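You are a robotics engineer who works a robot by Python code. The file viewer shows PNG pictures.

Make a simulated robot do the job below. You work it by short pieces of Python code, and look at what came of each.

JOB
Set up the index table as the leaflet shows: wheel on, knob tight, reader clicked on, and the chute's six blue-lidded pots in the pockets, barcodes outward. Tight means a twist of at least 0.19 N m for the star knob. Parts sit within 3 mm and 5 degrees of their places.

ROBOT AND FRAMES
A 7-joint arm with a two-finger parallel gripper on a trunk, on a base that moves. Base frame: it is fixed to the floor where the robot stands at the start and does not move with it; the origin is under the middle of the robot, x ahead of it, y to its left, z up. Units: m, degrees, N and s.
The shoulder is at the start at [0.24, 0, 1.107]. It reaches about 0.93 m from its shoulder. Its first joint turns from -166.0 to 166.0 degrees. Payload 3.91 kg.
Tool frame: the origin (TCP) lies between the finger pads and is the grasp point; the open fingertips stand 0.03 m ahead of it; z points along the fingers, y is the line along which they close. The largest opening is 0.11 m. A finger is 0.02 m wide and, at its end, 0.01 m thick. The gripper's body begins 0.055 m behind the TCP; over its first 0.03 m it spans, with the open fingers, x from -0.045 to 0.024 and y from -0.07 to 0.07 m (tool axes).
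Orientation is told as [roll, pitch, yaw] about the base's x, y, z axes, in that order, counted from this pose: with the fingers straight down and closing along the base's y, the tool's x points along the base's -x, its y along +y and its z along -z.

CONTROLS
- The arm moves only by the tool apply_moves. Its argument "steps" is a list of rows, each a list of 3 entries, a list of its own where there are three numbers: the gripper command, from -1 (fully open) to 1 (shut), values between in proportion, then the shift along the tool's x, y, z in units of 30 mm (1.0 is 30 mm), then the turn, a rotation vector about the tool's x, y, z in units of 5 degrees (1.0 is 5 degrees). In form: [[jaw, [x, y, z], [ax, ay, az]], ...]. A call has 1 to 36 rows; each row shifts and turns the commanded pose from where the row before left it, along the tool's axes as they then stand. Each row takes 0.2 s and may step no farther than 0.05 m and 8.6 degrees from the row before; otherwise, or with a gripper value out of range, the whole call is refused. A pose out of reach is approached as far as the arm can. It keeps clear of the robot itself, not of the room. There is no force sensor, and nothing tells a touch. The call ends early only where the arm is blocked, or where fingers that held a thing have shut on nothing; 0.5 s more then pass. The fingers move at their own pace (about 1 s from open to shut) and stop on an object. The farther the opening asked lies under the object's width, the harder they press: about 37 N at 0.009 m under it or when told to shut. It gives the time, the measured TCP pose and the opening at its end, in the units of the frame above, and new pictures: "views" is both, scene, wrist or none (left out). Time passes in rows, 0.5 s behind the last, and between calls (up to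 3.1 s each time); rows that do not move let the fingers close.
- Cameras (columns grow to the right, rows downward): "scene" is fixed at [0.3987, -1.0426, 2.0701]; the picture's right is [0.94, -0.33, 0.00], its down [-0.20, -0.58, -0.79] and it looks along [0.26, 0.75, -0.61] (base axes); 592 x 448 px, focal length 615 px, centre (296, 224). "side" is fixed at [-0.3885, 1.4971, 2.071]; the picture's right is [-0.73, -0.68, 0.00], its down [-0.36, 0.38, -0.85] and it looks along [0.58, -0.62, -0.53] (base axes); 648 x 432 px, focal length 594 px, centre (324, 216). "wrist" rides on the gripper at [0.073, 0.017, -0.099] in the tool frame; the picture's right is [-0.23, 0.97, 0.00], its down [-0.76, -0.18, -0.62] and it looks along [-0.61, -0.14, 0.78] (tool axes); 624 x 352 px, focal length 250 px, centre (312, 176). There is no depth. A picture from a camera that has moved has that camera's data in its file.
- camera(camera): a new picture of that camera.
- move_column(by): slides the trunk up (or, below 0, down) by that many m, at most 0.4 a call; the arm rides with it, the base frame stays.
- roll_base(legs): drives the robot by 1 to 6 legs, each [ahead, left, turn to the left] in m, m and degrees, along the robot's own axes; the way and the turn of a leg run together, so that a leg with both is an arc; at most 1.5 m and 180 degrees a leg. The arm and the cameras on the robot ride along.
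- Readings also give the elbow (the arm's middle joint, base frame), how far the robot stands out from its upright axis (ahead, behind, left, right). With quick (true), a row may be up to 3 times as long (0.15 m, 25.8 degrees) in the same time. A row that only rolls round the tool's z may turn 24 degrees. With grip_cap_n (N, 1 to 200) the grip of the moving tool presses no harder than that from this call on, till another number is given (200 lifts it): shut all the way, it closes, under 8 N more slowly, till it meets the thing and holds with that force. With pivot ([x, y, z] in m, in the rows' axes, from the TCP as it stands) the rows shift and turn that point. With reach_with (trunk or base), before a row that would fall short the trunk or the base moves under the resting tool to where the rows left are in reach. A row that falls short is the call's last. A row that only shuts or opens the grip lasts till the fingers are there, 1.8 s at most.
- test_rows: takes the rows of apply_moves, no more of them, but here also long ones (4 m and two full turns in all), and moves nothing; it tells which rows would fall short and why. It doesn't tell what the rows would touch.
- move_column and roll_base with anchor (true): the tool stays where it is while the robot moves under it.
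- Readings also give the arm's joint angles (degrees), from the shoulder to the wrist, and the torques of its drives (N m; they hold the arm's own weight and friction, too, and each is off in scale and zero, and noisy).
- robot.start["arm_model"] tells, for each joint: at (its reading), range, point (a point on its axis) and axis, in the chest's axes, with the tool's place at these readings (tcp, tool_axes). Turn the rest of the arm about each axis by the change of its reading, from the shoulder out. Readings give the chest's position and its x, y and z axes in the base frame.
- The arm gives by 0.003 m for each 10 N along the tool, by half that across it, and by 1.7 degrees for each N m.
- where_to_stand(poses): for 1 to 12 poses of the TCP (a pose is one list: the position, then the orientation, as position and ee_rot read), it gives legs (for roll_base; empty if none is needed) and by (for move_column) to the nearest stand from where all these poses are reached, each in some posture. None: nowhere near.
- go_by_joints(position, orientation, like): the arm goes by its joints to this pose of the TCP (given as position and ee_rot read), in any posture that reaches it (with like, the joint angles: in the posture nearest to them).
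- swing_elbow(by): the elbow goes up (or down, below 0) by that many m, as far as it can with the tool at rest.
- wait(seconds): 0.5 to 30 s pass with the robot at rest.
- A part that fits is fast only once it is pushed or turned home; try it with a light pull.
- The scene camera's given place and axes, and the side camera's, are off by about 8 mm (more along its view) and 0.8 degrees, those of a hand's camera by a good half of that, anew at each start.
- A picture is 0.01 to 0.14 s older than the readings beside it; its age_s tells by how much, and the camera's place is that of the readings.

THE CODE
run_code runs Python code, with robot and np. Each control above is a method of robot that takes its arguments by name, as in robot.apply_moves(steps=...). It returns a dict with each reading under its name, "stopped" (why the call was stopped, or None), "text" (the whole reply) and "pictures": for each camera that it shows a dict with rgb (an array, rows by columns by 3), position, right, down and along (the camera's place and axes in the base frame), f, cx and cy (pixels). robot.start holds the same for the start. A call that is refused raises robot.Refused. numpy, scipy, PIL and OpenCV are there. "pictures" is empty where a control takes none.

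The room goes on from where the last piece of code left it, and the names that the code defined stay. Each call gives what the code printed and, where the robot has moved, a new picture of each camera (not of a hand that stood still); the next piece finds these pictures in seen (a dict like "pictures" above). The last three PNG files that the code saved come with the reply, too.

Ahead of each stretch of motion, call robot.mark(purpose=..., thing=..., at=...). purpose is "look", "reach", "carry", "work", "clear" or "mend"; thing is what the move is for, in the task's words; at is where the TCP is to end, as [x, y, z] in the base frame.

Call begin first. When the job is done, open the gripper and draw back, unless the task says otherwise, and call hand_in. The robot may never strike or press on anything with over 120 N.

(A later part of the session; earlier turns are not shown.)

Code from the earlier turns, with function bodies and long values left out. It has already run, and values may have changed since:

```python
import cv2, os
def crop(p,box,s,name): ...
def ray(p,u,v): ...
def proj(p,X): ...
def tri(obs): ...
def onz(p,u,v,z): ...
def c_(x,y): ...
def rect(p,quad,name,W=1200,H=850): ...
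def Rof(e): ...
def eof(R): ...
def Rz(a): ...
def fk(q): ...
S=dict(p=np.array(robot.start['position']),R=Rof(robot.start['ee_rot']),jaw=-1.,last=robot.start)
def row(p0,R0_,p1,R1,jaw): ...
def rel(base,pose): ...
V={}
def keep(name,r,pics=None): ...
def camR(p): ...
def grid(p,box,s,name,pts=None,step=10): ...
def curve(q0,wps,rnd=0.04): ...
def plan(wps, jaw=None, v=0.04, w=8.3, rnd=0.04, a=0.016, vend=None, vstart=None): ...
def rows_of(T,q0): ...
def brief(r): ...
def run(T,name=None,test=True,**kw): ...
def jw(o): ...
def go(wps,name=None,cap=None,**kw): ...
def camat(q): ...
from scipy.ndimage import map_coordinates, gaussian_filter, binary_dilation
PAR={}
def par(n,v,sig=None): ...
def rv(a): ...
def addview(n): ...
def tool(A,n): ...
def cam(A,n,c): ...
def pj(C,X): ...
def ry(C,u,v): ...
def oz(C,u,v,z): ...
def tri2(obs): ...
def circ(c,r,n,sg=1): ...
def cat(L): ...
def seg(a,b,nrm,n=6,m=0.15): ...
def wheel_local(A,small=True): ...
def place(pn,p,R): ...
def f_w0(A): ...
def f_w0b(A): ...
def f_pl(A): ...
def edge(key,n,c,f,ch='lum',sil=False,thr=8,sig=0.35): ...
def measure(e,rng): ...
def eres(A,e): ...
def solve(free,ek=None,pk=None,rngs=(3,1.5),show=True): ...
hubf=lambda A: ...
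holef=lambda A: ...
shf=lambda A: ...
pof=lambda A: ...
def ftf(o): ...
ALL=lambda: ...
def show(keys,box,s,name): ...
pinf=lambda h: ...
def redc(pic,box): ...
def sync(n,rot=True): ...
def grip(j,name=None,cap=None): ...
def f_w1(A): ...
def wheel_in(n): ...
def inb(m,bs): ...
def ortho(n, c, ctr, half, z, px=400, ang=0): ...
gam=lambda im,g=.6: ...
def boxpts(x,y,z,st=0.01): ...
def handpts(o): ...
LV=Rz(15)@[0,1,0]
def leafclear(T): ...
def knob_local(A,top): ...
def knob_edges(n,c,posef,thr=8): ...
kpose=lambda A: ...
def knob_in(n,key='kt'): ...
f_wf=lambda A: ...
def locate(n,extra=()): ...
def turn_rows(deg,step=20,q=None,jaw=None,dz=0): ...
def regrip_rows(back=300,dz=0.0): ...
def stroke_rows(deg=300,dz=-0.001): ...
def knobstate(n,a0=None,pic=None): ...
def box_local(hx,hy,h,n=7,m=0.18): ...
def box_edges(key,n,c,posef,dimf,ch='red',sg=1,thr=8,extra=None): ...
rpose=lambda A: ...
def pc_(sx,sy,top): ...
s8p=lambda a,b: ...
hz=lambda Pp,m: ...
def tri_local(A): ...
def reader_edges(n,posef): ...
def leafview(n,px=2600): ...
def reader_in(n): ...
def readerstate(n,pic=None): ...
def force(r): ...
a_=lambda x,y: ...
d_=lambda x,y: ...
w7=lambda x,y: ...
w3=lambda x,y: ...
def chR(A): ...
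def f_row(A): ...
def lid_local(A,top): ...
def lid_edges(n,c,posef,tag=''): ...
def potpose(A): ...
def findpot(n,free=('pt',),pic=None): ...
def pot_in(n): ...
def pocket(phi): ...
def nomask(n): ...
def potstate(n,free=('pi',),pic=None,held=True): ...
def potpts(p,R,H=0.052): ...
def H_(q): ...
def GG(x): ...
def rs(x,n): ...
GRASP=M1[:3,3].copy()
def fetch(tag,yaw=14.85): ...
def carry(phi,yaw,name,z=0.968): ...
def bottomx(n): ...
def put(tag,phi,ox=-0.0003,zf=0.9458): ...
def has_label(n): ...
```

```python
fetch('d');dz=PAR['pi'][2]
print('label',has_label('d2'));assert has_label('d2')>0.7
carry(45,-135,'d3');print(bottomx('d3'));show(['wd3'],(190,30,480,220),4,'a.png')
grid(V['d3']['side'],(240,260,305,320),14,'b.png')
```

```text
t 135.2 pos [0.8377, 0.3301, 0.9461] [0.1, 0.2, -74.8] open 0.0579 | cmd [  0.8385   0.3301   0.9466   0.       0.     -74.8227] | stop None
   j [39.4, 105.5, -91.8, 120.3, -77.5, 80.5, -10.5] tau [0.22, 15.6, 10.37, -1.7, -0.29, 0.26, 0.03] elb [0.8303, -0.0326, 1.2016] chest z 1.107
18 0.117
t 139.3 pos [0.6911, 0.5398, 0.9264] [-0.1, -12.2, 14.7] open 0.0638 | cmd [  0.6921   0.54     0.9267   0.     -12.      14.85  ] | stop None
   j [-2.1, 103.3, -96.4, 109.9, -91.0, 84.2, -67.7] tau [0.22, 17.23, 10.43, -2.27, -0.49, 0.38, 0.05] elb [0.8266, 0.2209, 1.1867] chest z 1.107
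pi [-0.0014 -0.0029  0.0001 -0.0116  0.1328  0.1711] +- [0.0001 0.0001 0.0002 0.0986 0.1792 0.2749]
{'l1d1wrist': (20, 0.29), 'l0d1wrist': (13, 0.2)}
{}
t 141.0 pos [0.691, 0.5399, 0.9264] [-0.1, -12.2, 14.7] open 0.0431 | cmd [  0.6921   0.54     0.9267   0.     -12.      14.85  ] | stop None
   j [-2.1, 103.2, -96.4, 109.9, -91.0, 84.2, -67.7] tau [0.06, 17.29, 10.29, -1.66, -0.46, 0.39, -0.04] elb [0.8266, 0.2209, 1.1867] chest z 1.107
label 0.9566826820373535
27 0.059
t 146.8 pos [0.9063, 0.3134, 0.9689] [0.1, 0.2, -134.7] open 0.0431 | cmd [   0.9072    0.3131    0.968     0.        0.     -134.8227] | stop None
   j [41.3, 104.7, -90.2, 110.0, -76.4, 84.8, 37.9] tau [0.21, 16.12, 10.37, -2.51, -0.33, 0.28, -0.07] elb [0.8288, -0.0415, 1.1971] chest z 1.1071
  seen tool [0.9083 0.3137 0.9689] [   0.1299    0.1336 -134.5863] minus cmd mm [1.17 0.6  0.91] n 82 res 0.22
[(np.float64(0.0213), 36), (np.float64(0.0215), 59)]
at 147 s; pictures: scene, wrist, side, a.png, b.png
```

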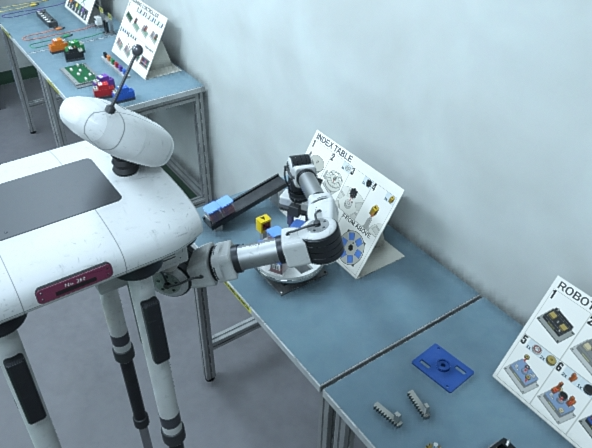

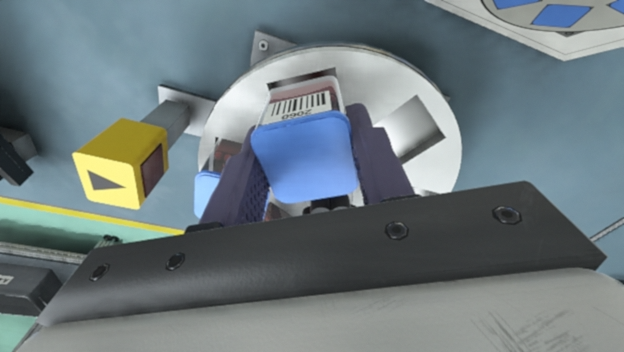

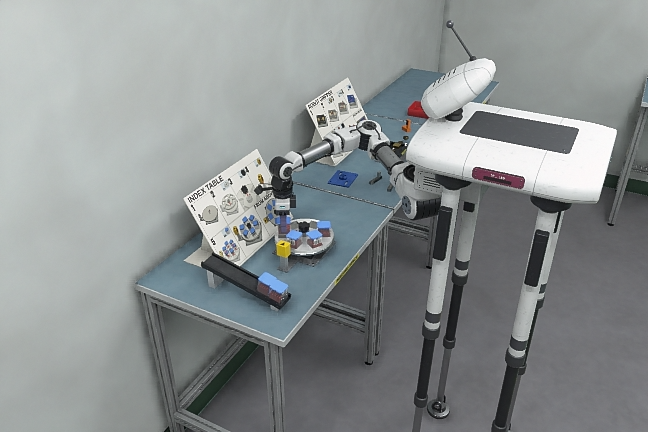

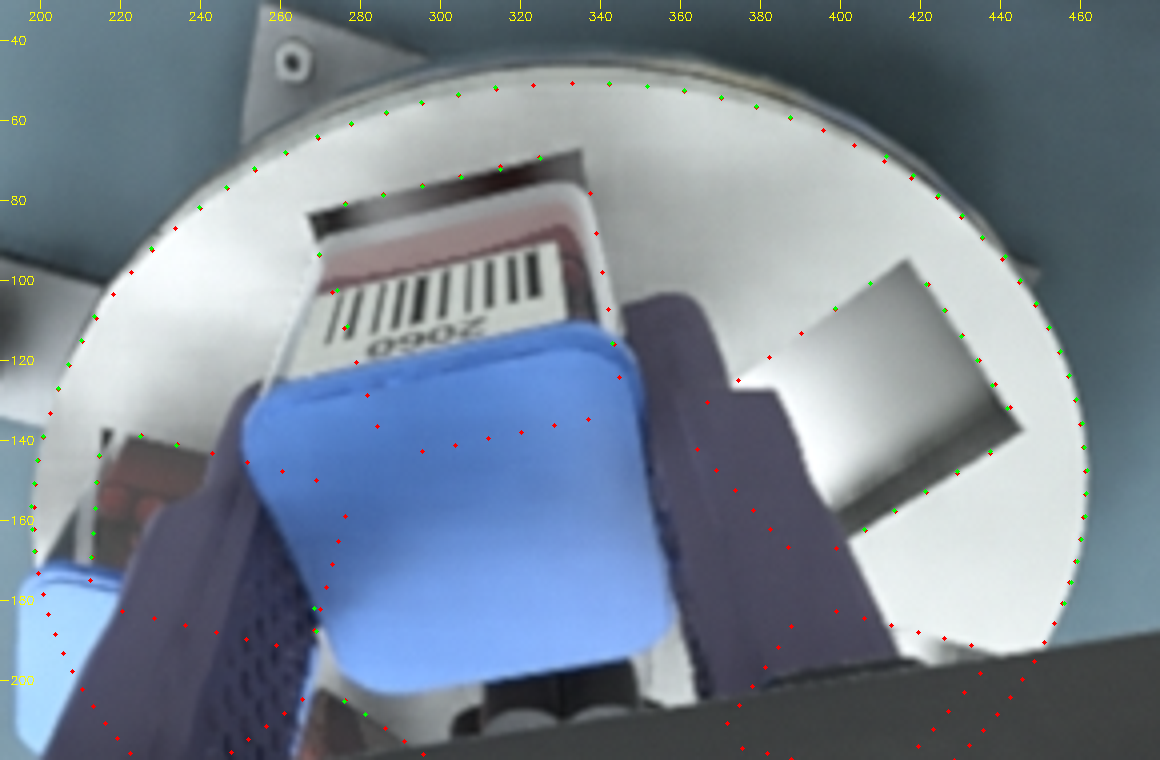

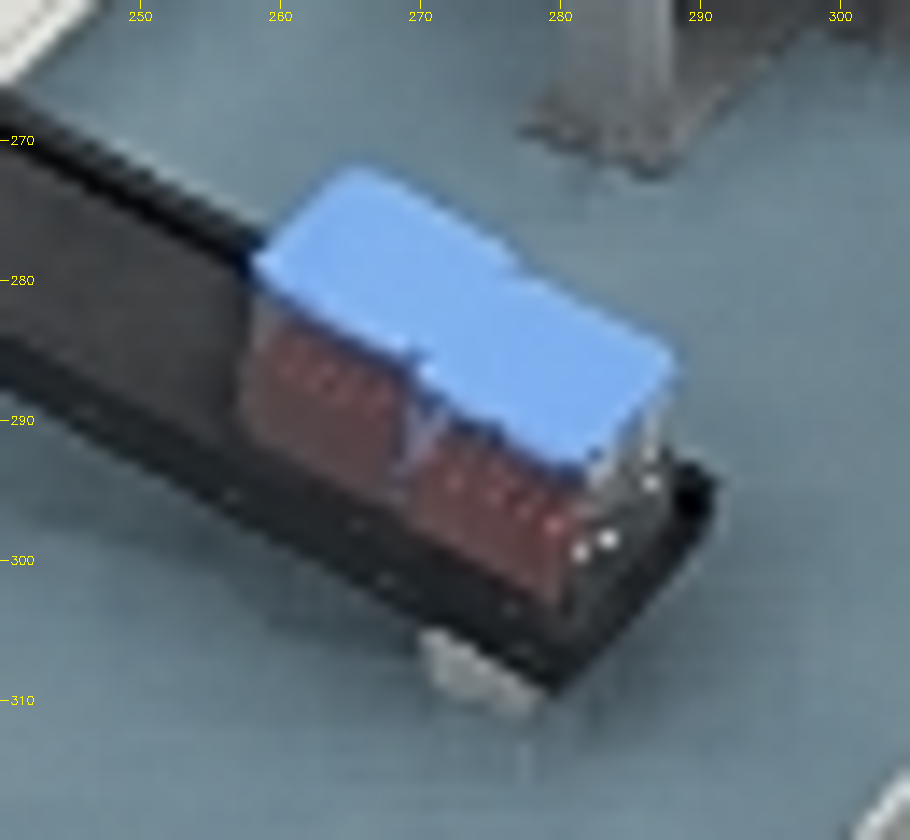

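```python
def label_shift(n,dz=0,ref='a3'):
    g=V[n]['wrist']['rgb'].astype(np.float32).mean(2);t=V[ref]['wrist']['rgb'].astype(np.float32).mean(2)
    C=cam(PAR,None,'wrist');X=np.stack(np.meshgrid([0.0215],np.linspace(-.014,.014,60),np.linspace(.008,.024,10)),-1).reshape(-1,3)
    sm=lambda im,X:(lambda u:map_coordinates(im,[u[:,1]-.5,u[:,0]-.5],order=1))(pj(C,X));a=sm(t,X)
    best=max((np.corrcoef(a,sm(g,X+[dx,dy,dz]))[0,1],dx,dy) for dx in np.arange(-.002,.002,.0001) for dy in np.arange(-.001,.001,.00005));return np.round(best,5)
print(label_shift('b3',-.0004),label_shift('c3',.0007),label_shift('d3',.0006))
def put(tag,phi,ox=-0.0003,zf=0.9458,oy=0):
    n=tag+'3';p,R=tool(PAR,n);q=S['q'].copy();c,a=pocket(phi)
    err=(p+R@[0,0,0.048])-(q[:3]+Rof(q[3:6])@[0,0,0.048])
    tg=c-Rof(q[3:6])@[ox,oy,0]-0.75*err
    go([[tg[0],tg[1],0.962,*q[3:6]],[tg[0],tg[1],zf,*q[3:6]]],tag+'4',v=0.0045,a=0.003,rnd=0.003)
    p,R=locate(tag+'4');print('  off pocket (radial, tangential) mm',(Rz(-a)@(p-c)*1000)[:2])
    grid(V[tag+'4']['wrist'],(225,55,395,225),5,'b.png');return p[2]<0.9487
print(put('d',45,ox=-0.0007,zf=0.9462,oy=float(np.clip(label_shift('d3',.0006)[2],-.0005,.0005))))
```

```text
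[0.9886 0.0006 0.    ] [ 0.9852  0.0004 -0.0001] [ 0.9846 -0.0009 -0.0001]
t 148.4 pos [0.9059, 0.312, 0.9461] [0.1, 0.2, -134.6] open 0.0431 | cmd [   0.9068    0.313     0.9462    0.        0.     -134.8227] | stop None
   j [41.1, 103.2, -92.4, 110.7, -78.6, 83.1, 38.4] tau [-0.29, 15.97, 9.93, -2.14, -0.09, 0.42, -0.06] elb [0.8322, -0.0402, 1.1906] chest z 1.1071
  seen tool [0.9078 0.3133 0.947 ] [   0.0971    0.1184 -134.5878] minus cmd mm [1.05 0.3  0.8 ] n 73 res 0.19
  off pocket (radial, tangential) mm [ 0.6274 -0.2999]
True
at 148 s; pictures: scene, wrist, side, b.png
```

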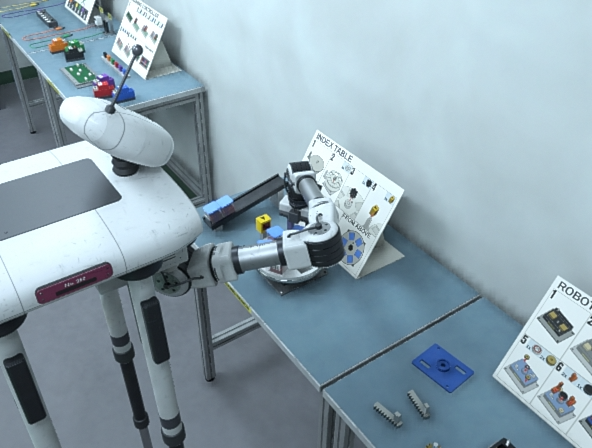

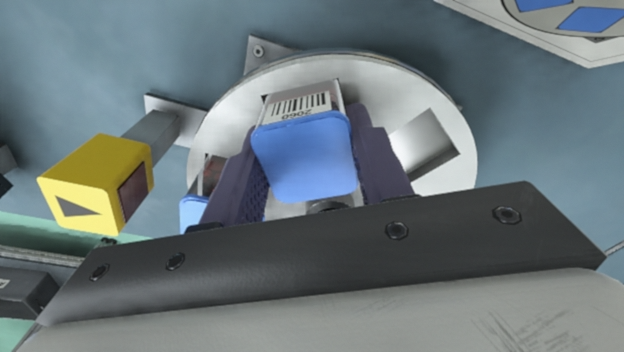

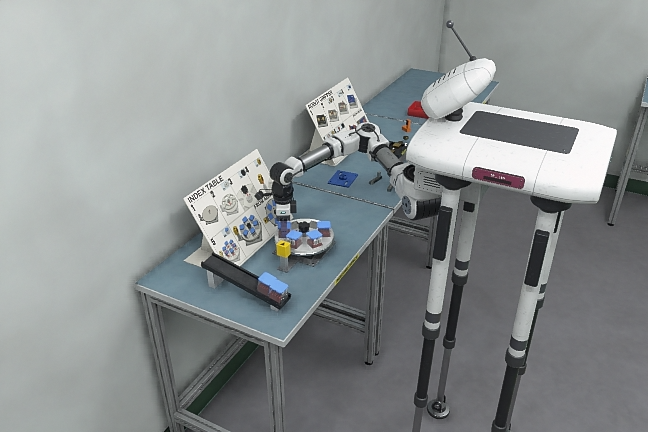

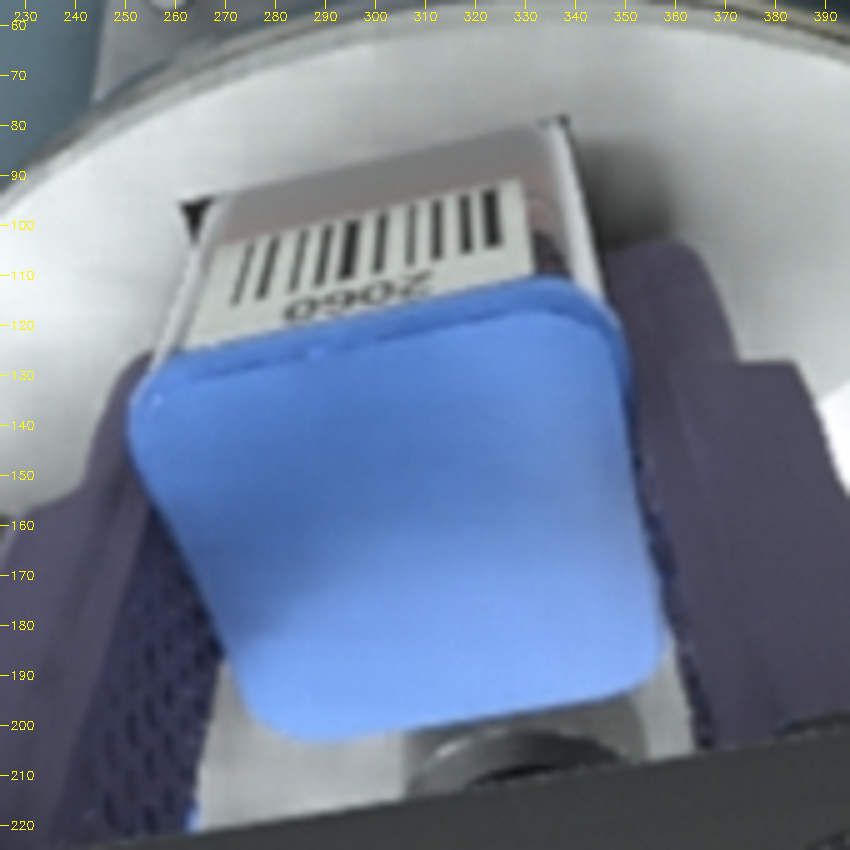

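```python
fetch('e',-165.15)
```

```text
t 149.2 pos [0.905, 0.3129, 0.9459] [0.0, 0.1, -135.0] open 0.058 | cmd [   0.9068    0.313     0.9462    0.        0.     -134.8227] | stop None
   j [41.0, 103.2, -92.5, 110.7, -78.6, 83.0, 38.7] tau [0.65, 17.17, 10.97, -1.39, -0.34, 0.25, 0.07] elb [0.8317, -0.0411, 1.1858] chest z 1.107
15 0.053
t 152.6 pos [0.6913, 0.54, 0.9253] [0.2, 12.0, -165.2] open 0.0647 | cmd [   0.6921    0.54      0.9267    0.       12.     -165.15  ] | stop None
   j [-2.1, 102.7, -96.1, 109.7, -91.1, 84.6, 112.0] tau [0.53, 17.34, 10.37, -1.8, -0.49, 0.41, -0.06] elb [0.8238, 0.2193, 1.1794] chest z 1.1062
pi [-0.0022 -0.0024  0.0006  0.0185 -0.0393  0.6896] +- [0.0002 0.0001 0.0002 0.0994 0.1967 0.3021]
{'l1e1wrist': (26, 0.26), 'l0e1wrist': (2, 2.13)}
{}
t 154.4 pos [0.6923, 0.5404, 0.925] [0.1, 12.0, -165.2] open 0.043 | cmd [   0.6921    0.54      0.9267    0.       12.     -165.15  ] | stop None
   j [-1.9, 102.8, -96.0, 109.9, -91.1, 84.6, 112.1] tau [0.49, 17.55, 10.59, -2.17, -0.49, 0.42, 0.04] elb [0.8293, 0.2174, 1.181] chest z 1.1062
at 154 s; pictures: scene, wrist, side, a.png
```

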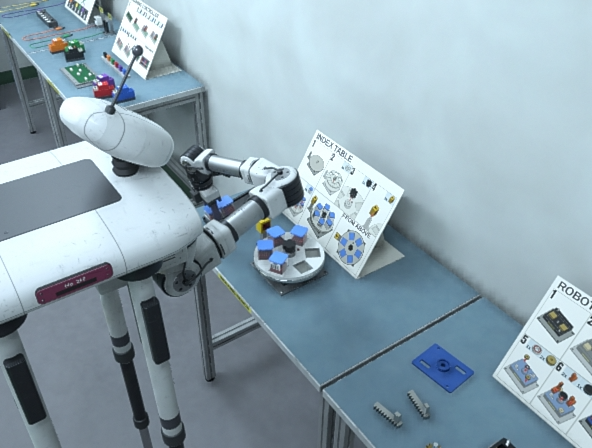

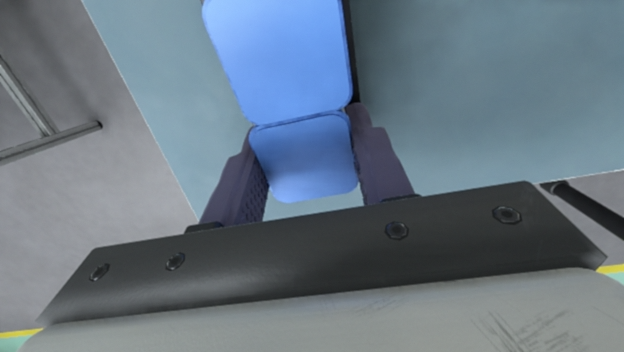

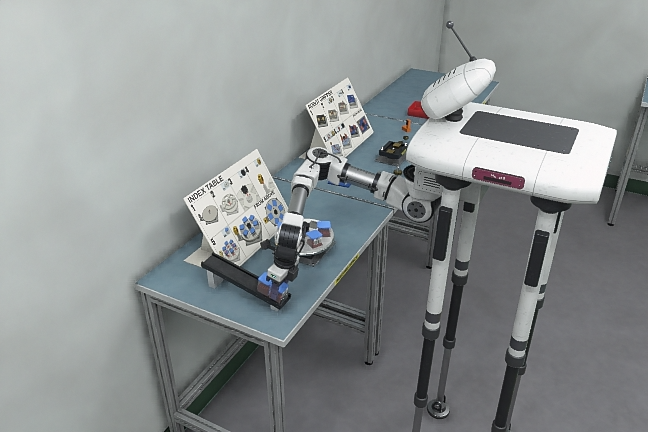

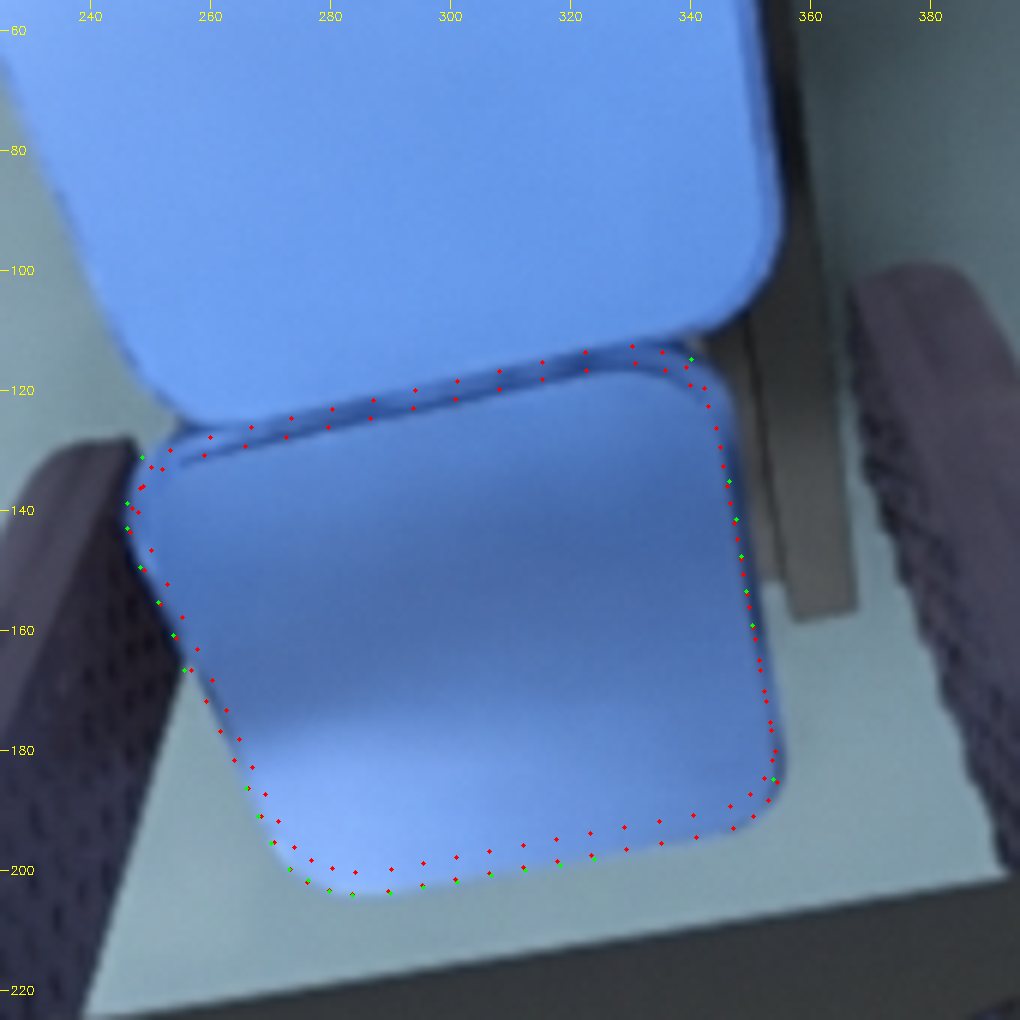

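```python
carry(285,-75,'e3');print(bottomx('e3'));show(['we3'],(130,0,500,220),4,'a.png');potstate('e3',pic='c.png');potstate('d3')
grid(V['e3']['side'],(240,260,305,320),14,'b.png')
```

```text
20 0.13
t 158.7 pos [0.8756, 0.1953, 0.9683] [0.2, -0.1, -75.0] open 0.043 | cmd [  0.8762   0.1959   0.968    0.       0.     -74.8227] | stop None
   j [61.1, 95.9, -82.2, 124.7, -80.8, 93.1, -25.8] tau [0.7, 15.32, 10.18, -1.51, -0.23, 0.26, 0.03] elb [0.7754, -0.1514, 1.1463] chest z 1.1071
  seen tool [0.8772 0.1965 0.9681] [  0.1293  -0.1343 -74.8146] minus cmd mm [1.02 0.57 0.1 ] n 56 res 0.14
[(np.float64(0.0224), 42), (np.float64(0.0226), 66)]
pi [ 0.0003  0.0001 -0.0014  0.0255 -0.2327  0.3079] +- [0.0001 0.0001 0.0002 0.0978 0.1772 0.2196]
{'l1e3wrist': (28, 0.48), 'l0e3wrist': (16, 0.39)}
{}
pi [-0.0017 -0.0001  0.0002  0.0202 -0.0888  0.3076] +- [0.0001 0.0001 0.0002 0.0976 0.1739 0.1989]
{'l1d3wrist': (29, 0.53), 'l0d3wrist': (14, 0.37)}
{}
at 159 s; pictures: scene, wrist, side, a.png, c.png, b.png
```

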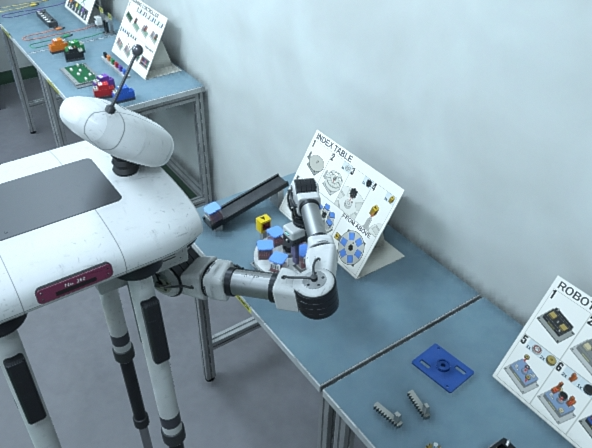

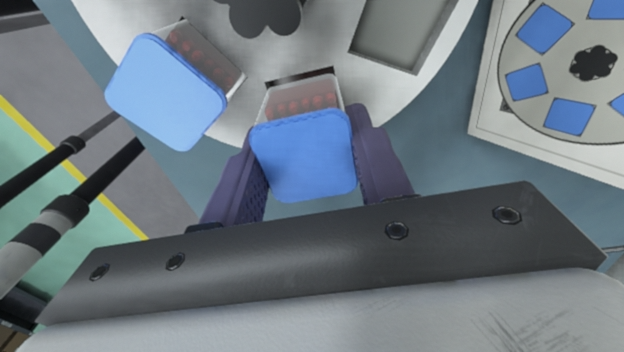

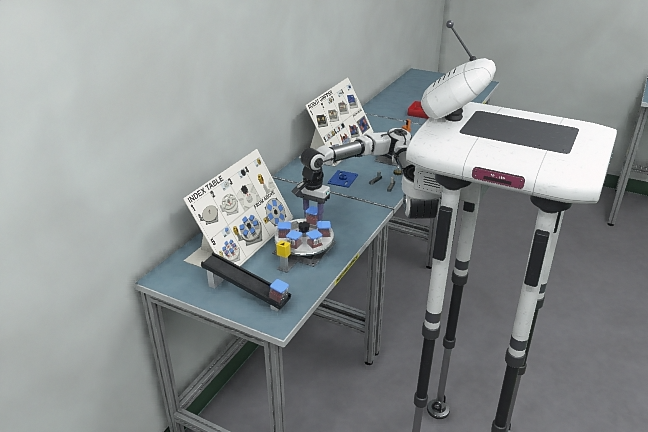

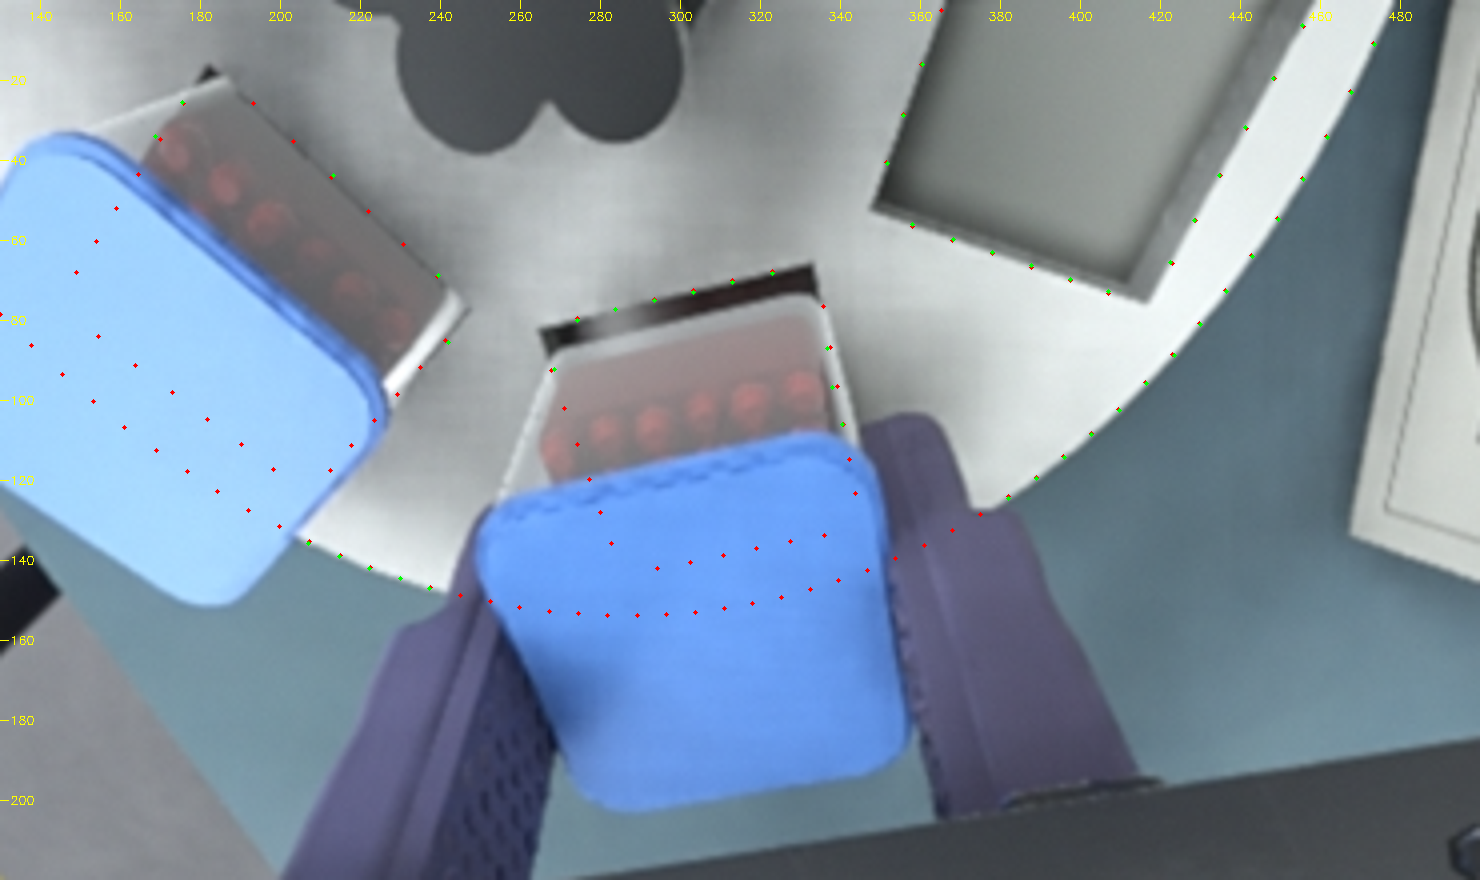

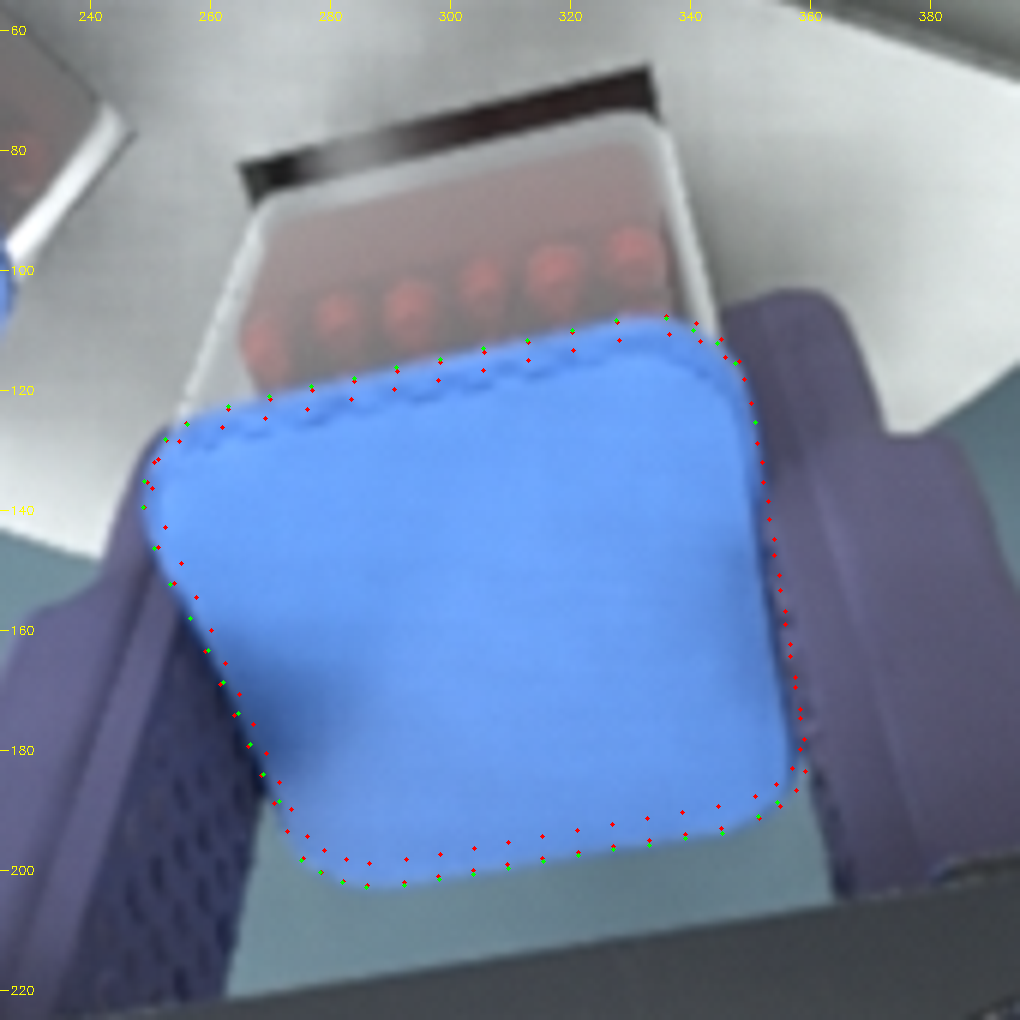

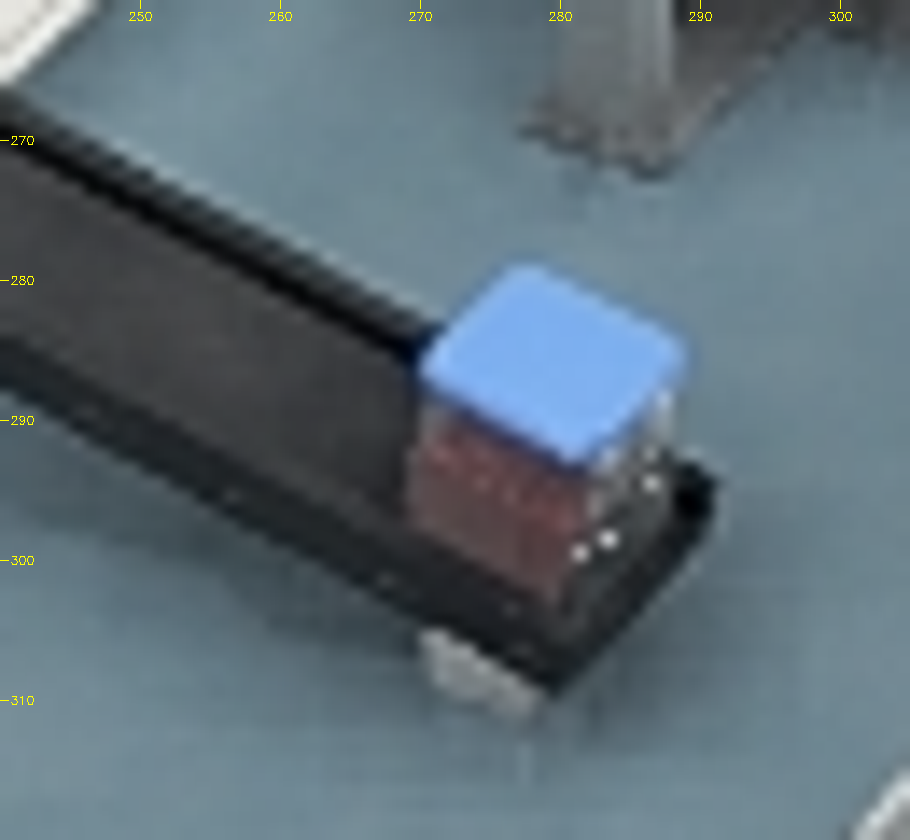

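```python
print(put('e',285,ox=0.0006,zf=0.9456))
```

```text
t 160.4 pos [0.8746, 0.1952, 0.9459] [0.2, -0.1, -75.0] open 0.043 | cmd [  0.8754   0.1949   0.9456   0.       0.     -74.8227] | stop None
   j [61.3, 94.5, -85.0, 125.5, -83.6, 91.5, -25.5] tau [0.57, 14.84, 10.12, -0.74, -0.22, 0.24, 0.02] elb [0.7775, -0.1541, 1.1401] chest z 1.1075
  seen tool [0.876  0.196  0.9459] [  0.1128  -0.0694 -74.8096] minus cmd mm [0.57 1.01 0.28] n 51 res 0.12
  off pocket (radial, tangential) mm [-0.0996 -0.1164]
True
at 160 s; pictures: scene, wrist, side, b.png
```

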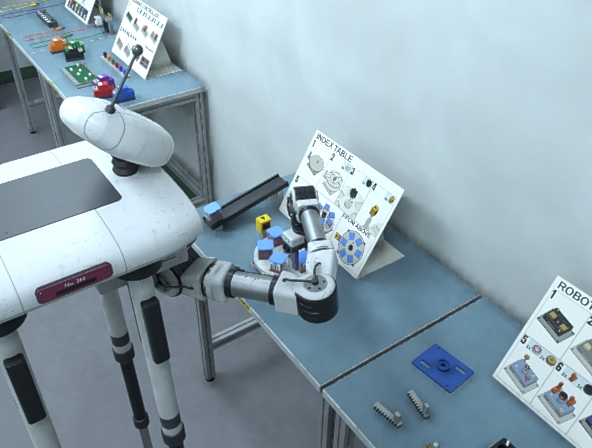

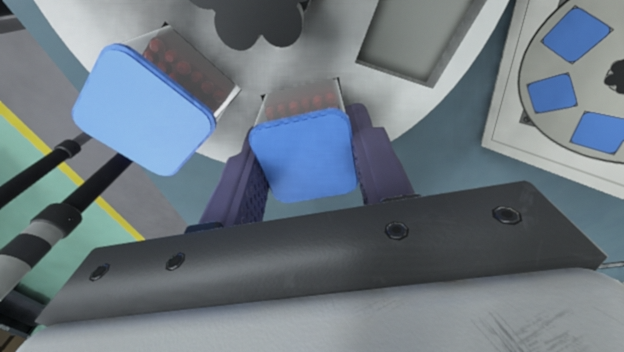

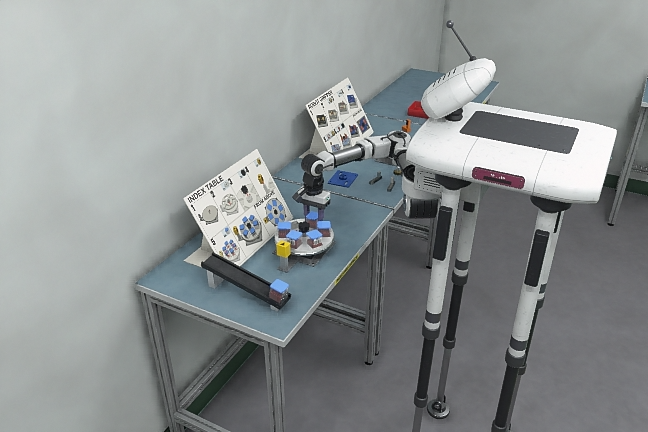

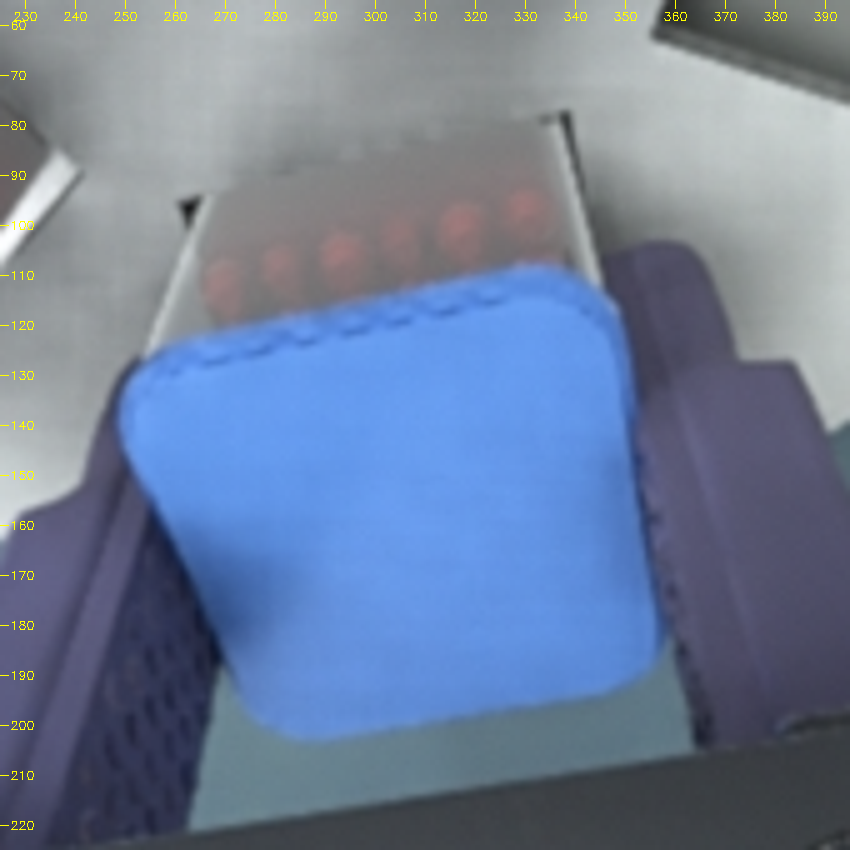

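```python
GRASP=GRASP-0.001*LV
fetch('f',-165.15)
grid(V['f2']['scene'],(240,205,335,300),11,'b.png')
assert has_label('f2')<0.7
carry(345,-15,'f3');print(bottomx('f3'));show(['wf3'],(100,0,520,220),3.5,'a.png');potstate('f3',pic='c.png')
```

```text
t 161.1 pos [0.8744, 0.195, 0.945] [0.2, 0.0, -75.0] open 0.0578 | cmd [  0.8754   0.1949   0.9456   0.       0.     -74.8227] | stop None
   j [61.3, 94.4, -85.2, 125.6, -83.7, 91.4, -25.5] tau [0.4, 15.27, 10.05, -1.23, -0.2, 0.34, 0.03] elb [0.7742, -0.153, 1.1384] chest z 1.1074
18 0.116
t 165.1 pos [0.6924, 0.5376, 0.9255] [0.3, 12.2, -165.2] open 0.0638 | cmd [   0.6924    0.539     0.9267    0.       12.     -165.15  ] | stop None
   j [-1.9, 103.1, -96.3, 110.1, -91.1, 84.4, 112.1] tau [0.9, 17.13, 10.66, -1.69, -0.52, 0.39, 0.01] elb [0.827, 0.2207, 1.1838] chest z 1.1075
pi [-0.0002 -0.0003 -0.0007  0.0073 -0.2623  0.3998] +- [0.0001 0.0001 0.0002 0.0989 0.1741 0.2335]
{'l1f1wrist': (20, 0.27), 'l0f1wrist': (16, 0.34)}
{}
t 166.9 pos [0.6924, 0.5376, 0.9255] [0.3, 12.2, -165.2] open 0.0429 | cmd [   0.6924    0.539     0.9267    0.       12.     -165.15  ] | stop None
   j [-1.9, 103.1, -96.3, 110.1, -91.1, 84.4, 112.2] tau [0.35, 17.6, 10.41, -2.01, -0.49, 0.44, -0.01] elb [0.8272, 0.218, 1.1852] chest z 1.1075
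27 0.08
t 172.6 pos [0.926, 0.2453, 0.9675] [0.1, -0.2, -15.1] open 0.0429 | cmd [  0.9255   0.2455   0.968    0.       0.     -14.8227] | stop None
   j [50.6, 94.4, -82.9, 112.6, -83.4, 94.9, -87.2] tau [0.12, 17.17, 10.8, -1.53, -0.25, 0.25, -0.07] elb [0.8155, -0.0971, 1.138] chest z 1.1073
  seen tool [0.9257 0.2454 0.9681] [  0.0512  -0.2283 -14.9746] minus cmd mm [ 0.22 -0.1   0.1 ] n 32 res 0.15
[(np.float64(0.0219), 63), (np.float64(0.0219), 62)]
pi [-0.0004 -0.     -0.0005  0.0204 -0.1997  0.3456] +- [0.0001 0.0001 0.0003 0.0987 0.1797 0.2274]
{'l1f3wrist': (23, 0.68), 'l0f3wrist': (16, 0.29)}
{}
at 173 s; pictures: scene, wrist, side, b.png, a.png, c.png
```

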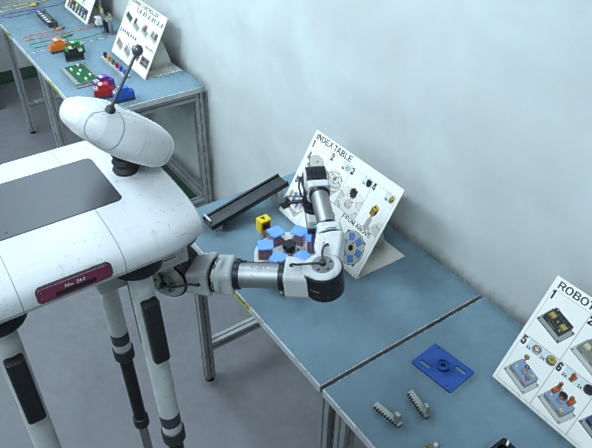

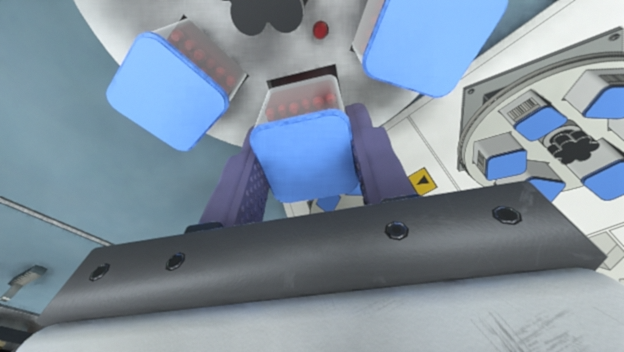

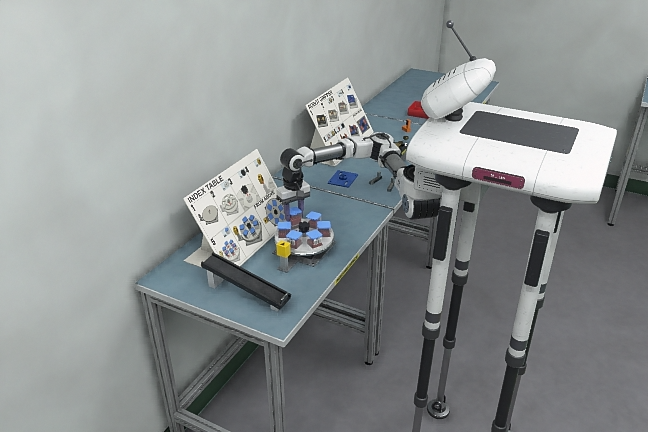

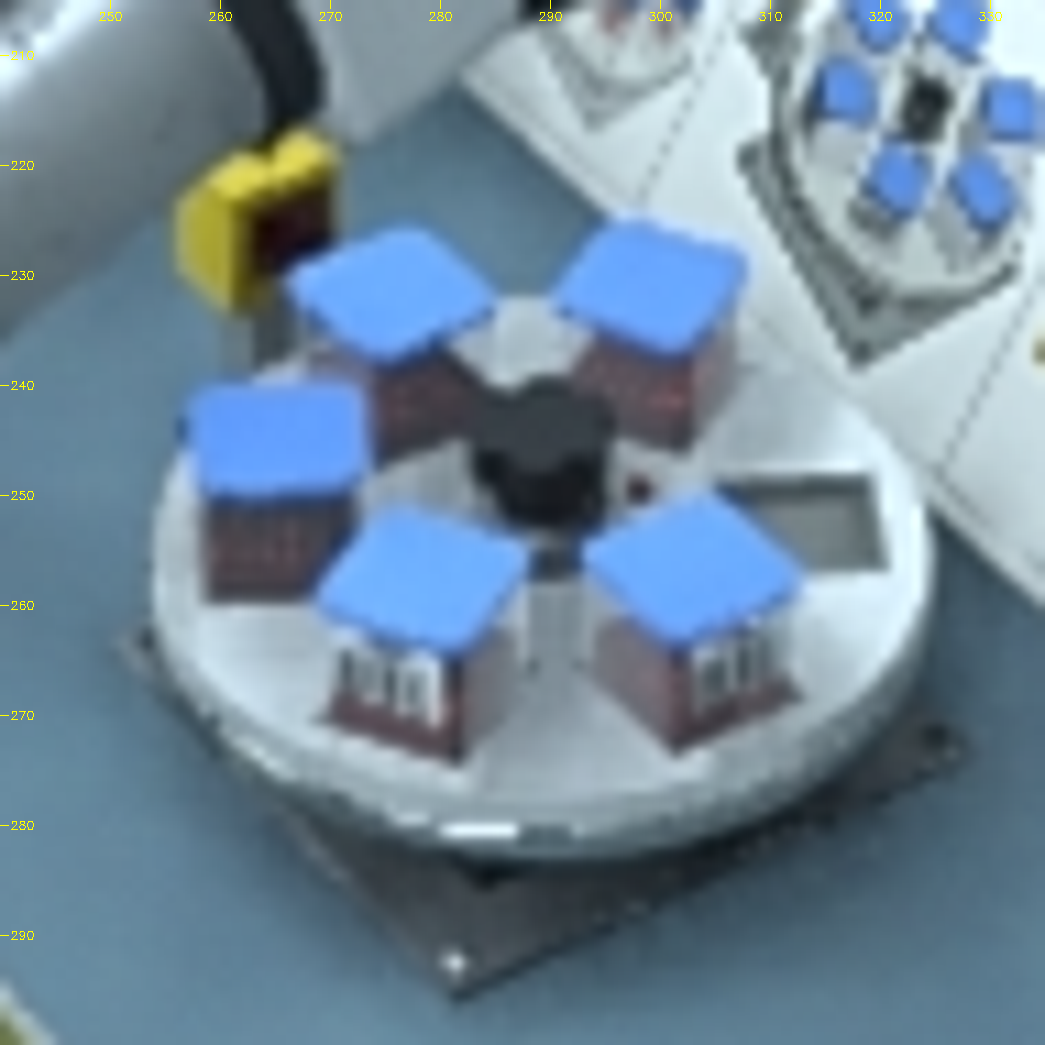

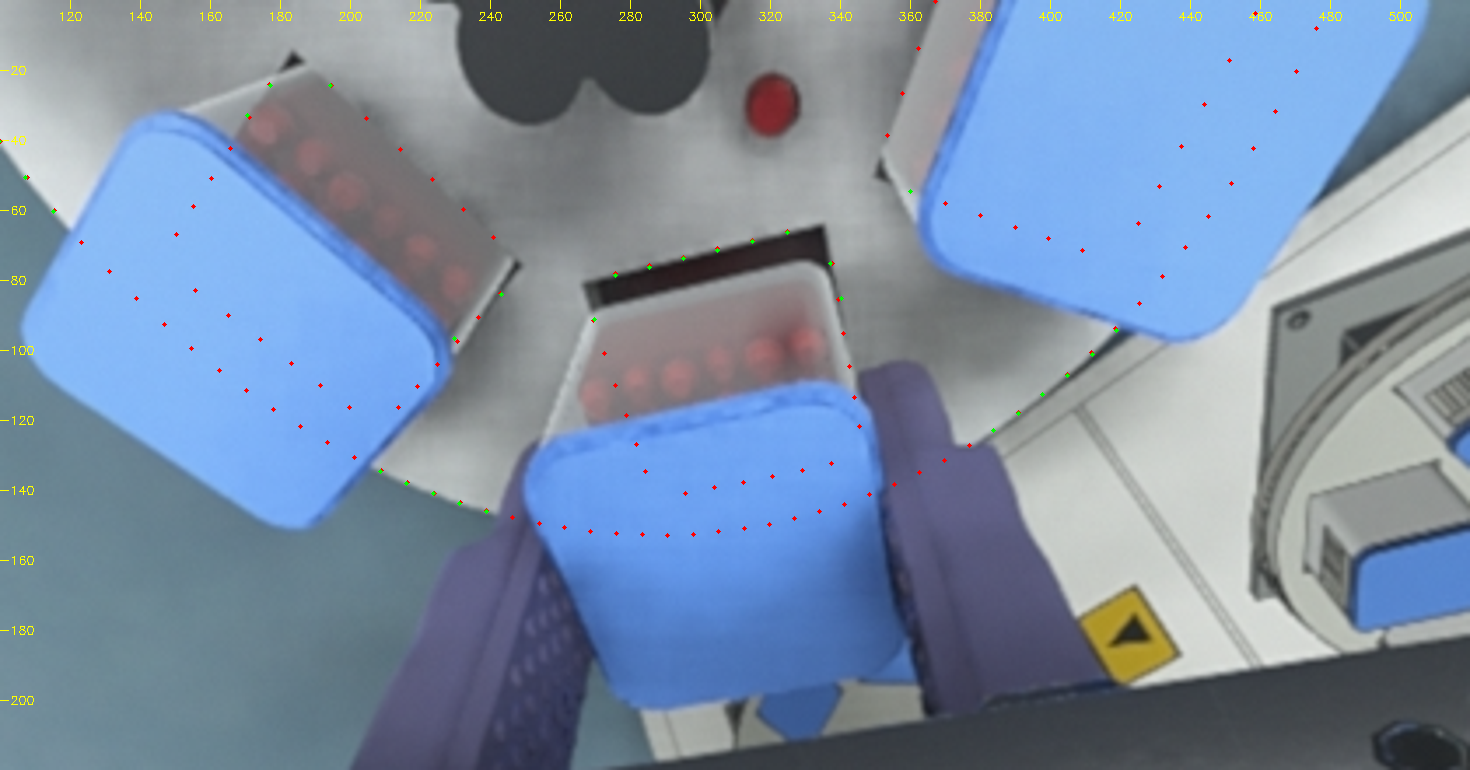

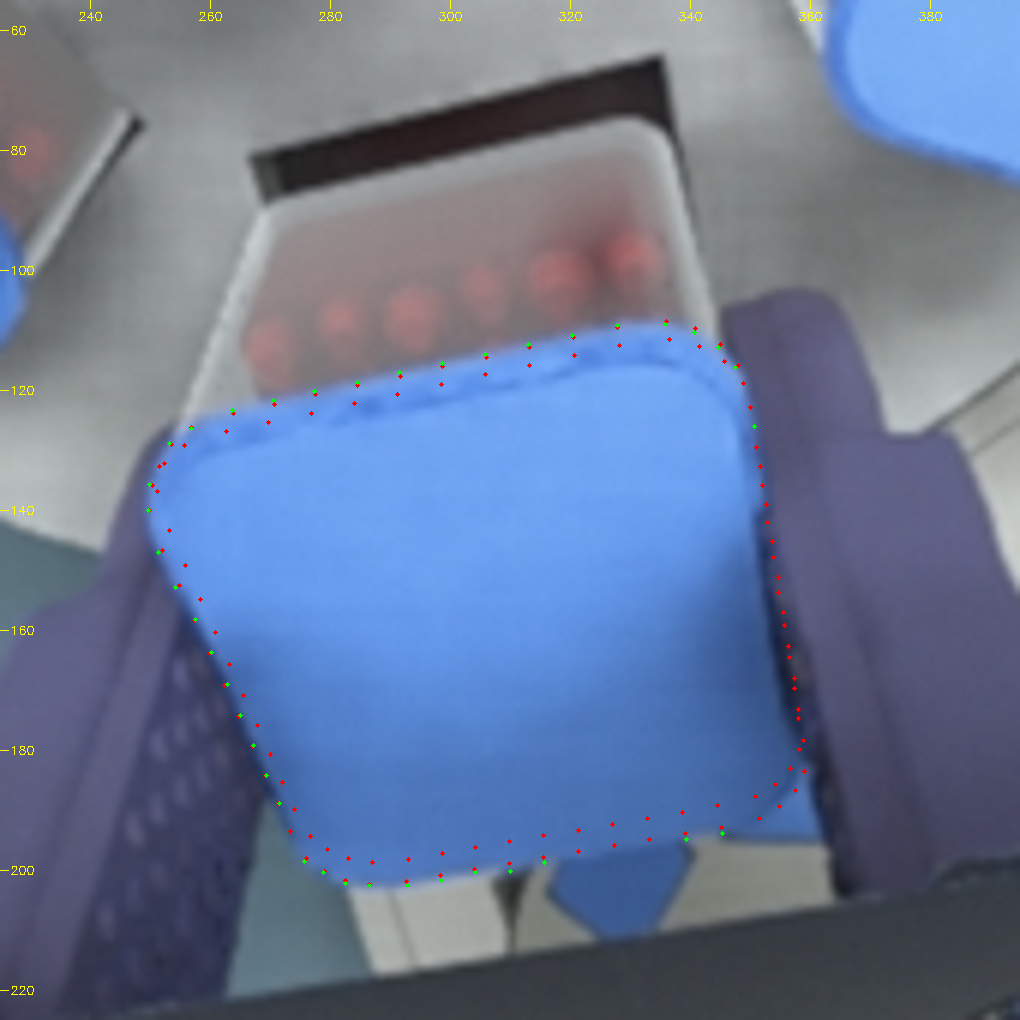

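```python
print(put('f',345,ox=0.0,zf=0.9456))
```

```text
t 174.2 pos [0.9242, 0.2458, 0.9463] [0.1, -0.2, -14.7] open 0.0429 | cmd [  0.9252   0.2456   0.9456   0.       0.     -14.8227] | stop None
   j [50.7, 92.9, -85.1, 113.2, -85.6, 93.3, -87.5] tau [0.24, 15.98, 9.54, -0.45, -0.27, 0.15, -0.07] elb [0.8144, -0.1025, 1.1266] chest z 1.1074
  seen tool [0.9253 0.2454 0.9464] [  0.1128  -0.192  -14.6415] minus cmd mm [ 0.17 -0.27  0.78] n 29 res 0.17
  off pocket (radial, tangential) mm [-0.0952 -0.2159]
True
at 174 s; pictures: scene, wrist, side, b.png
```

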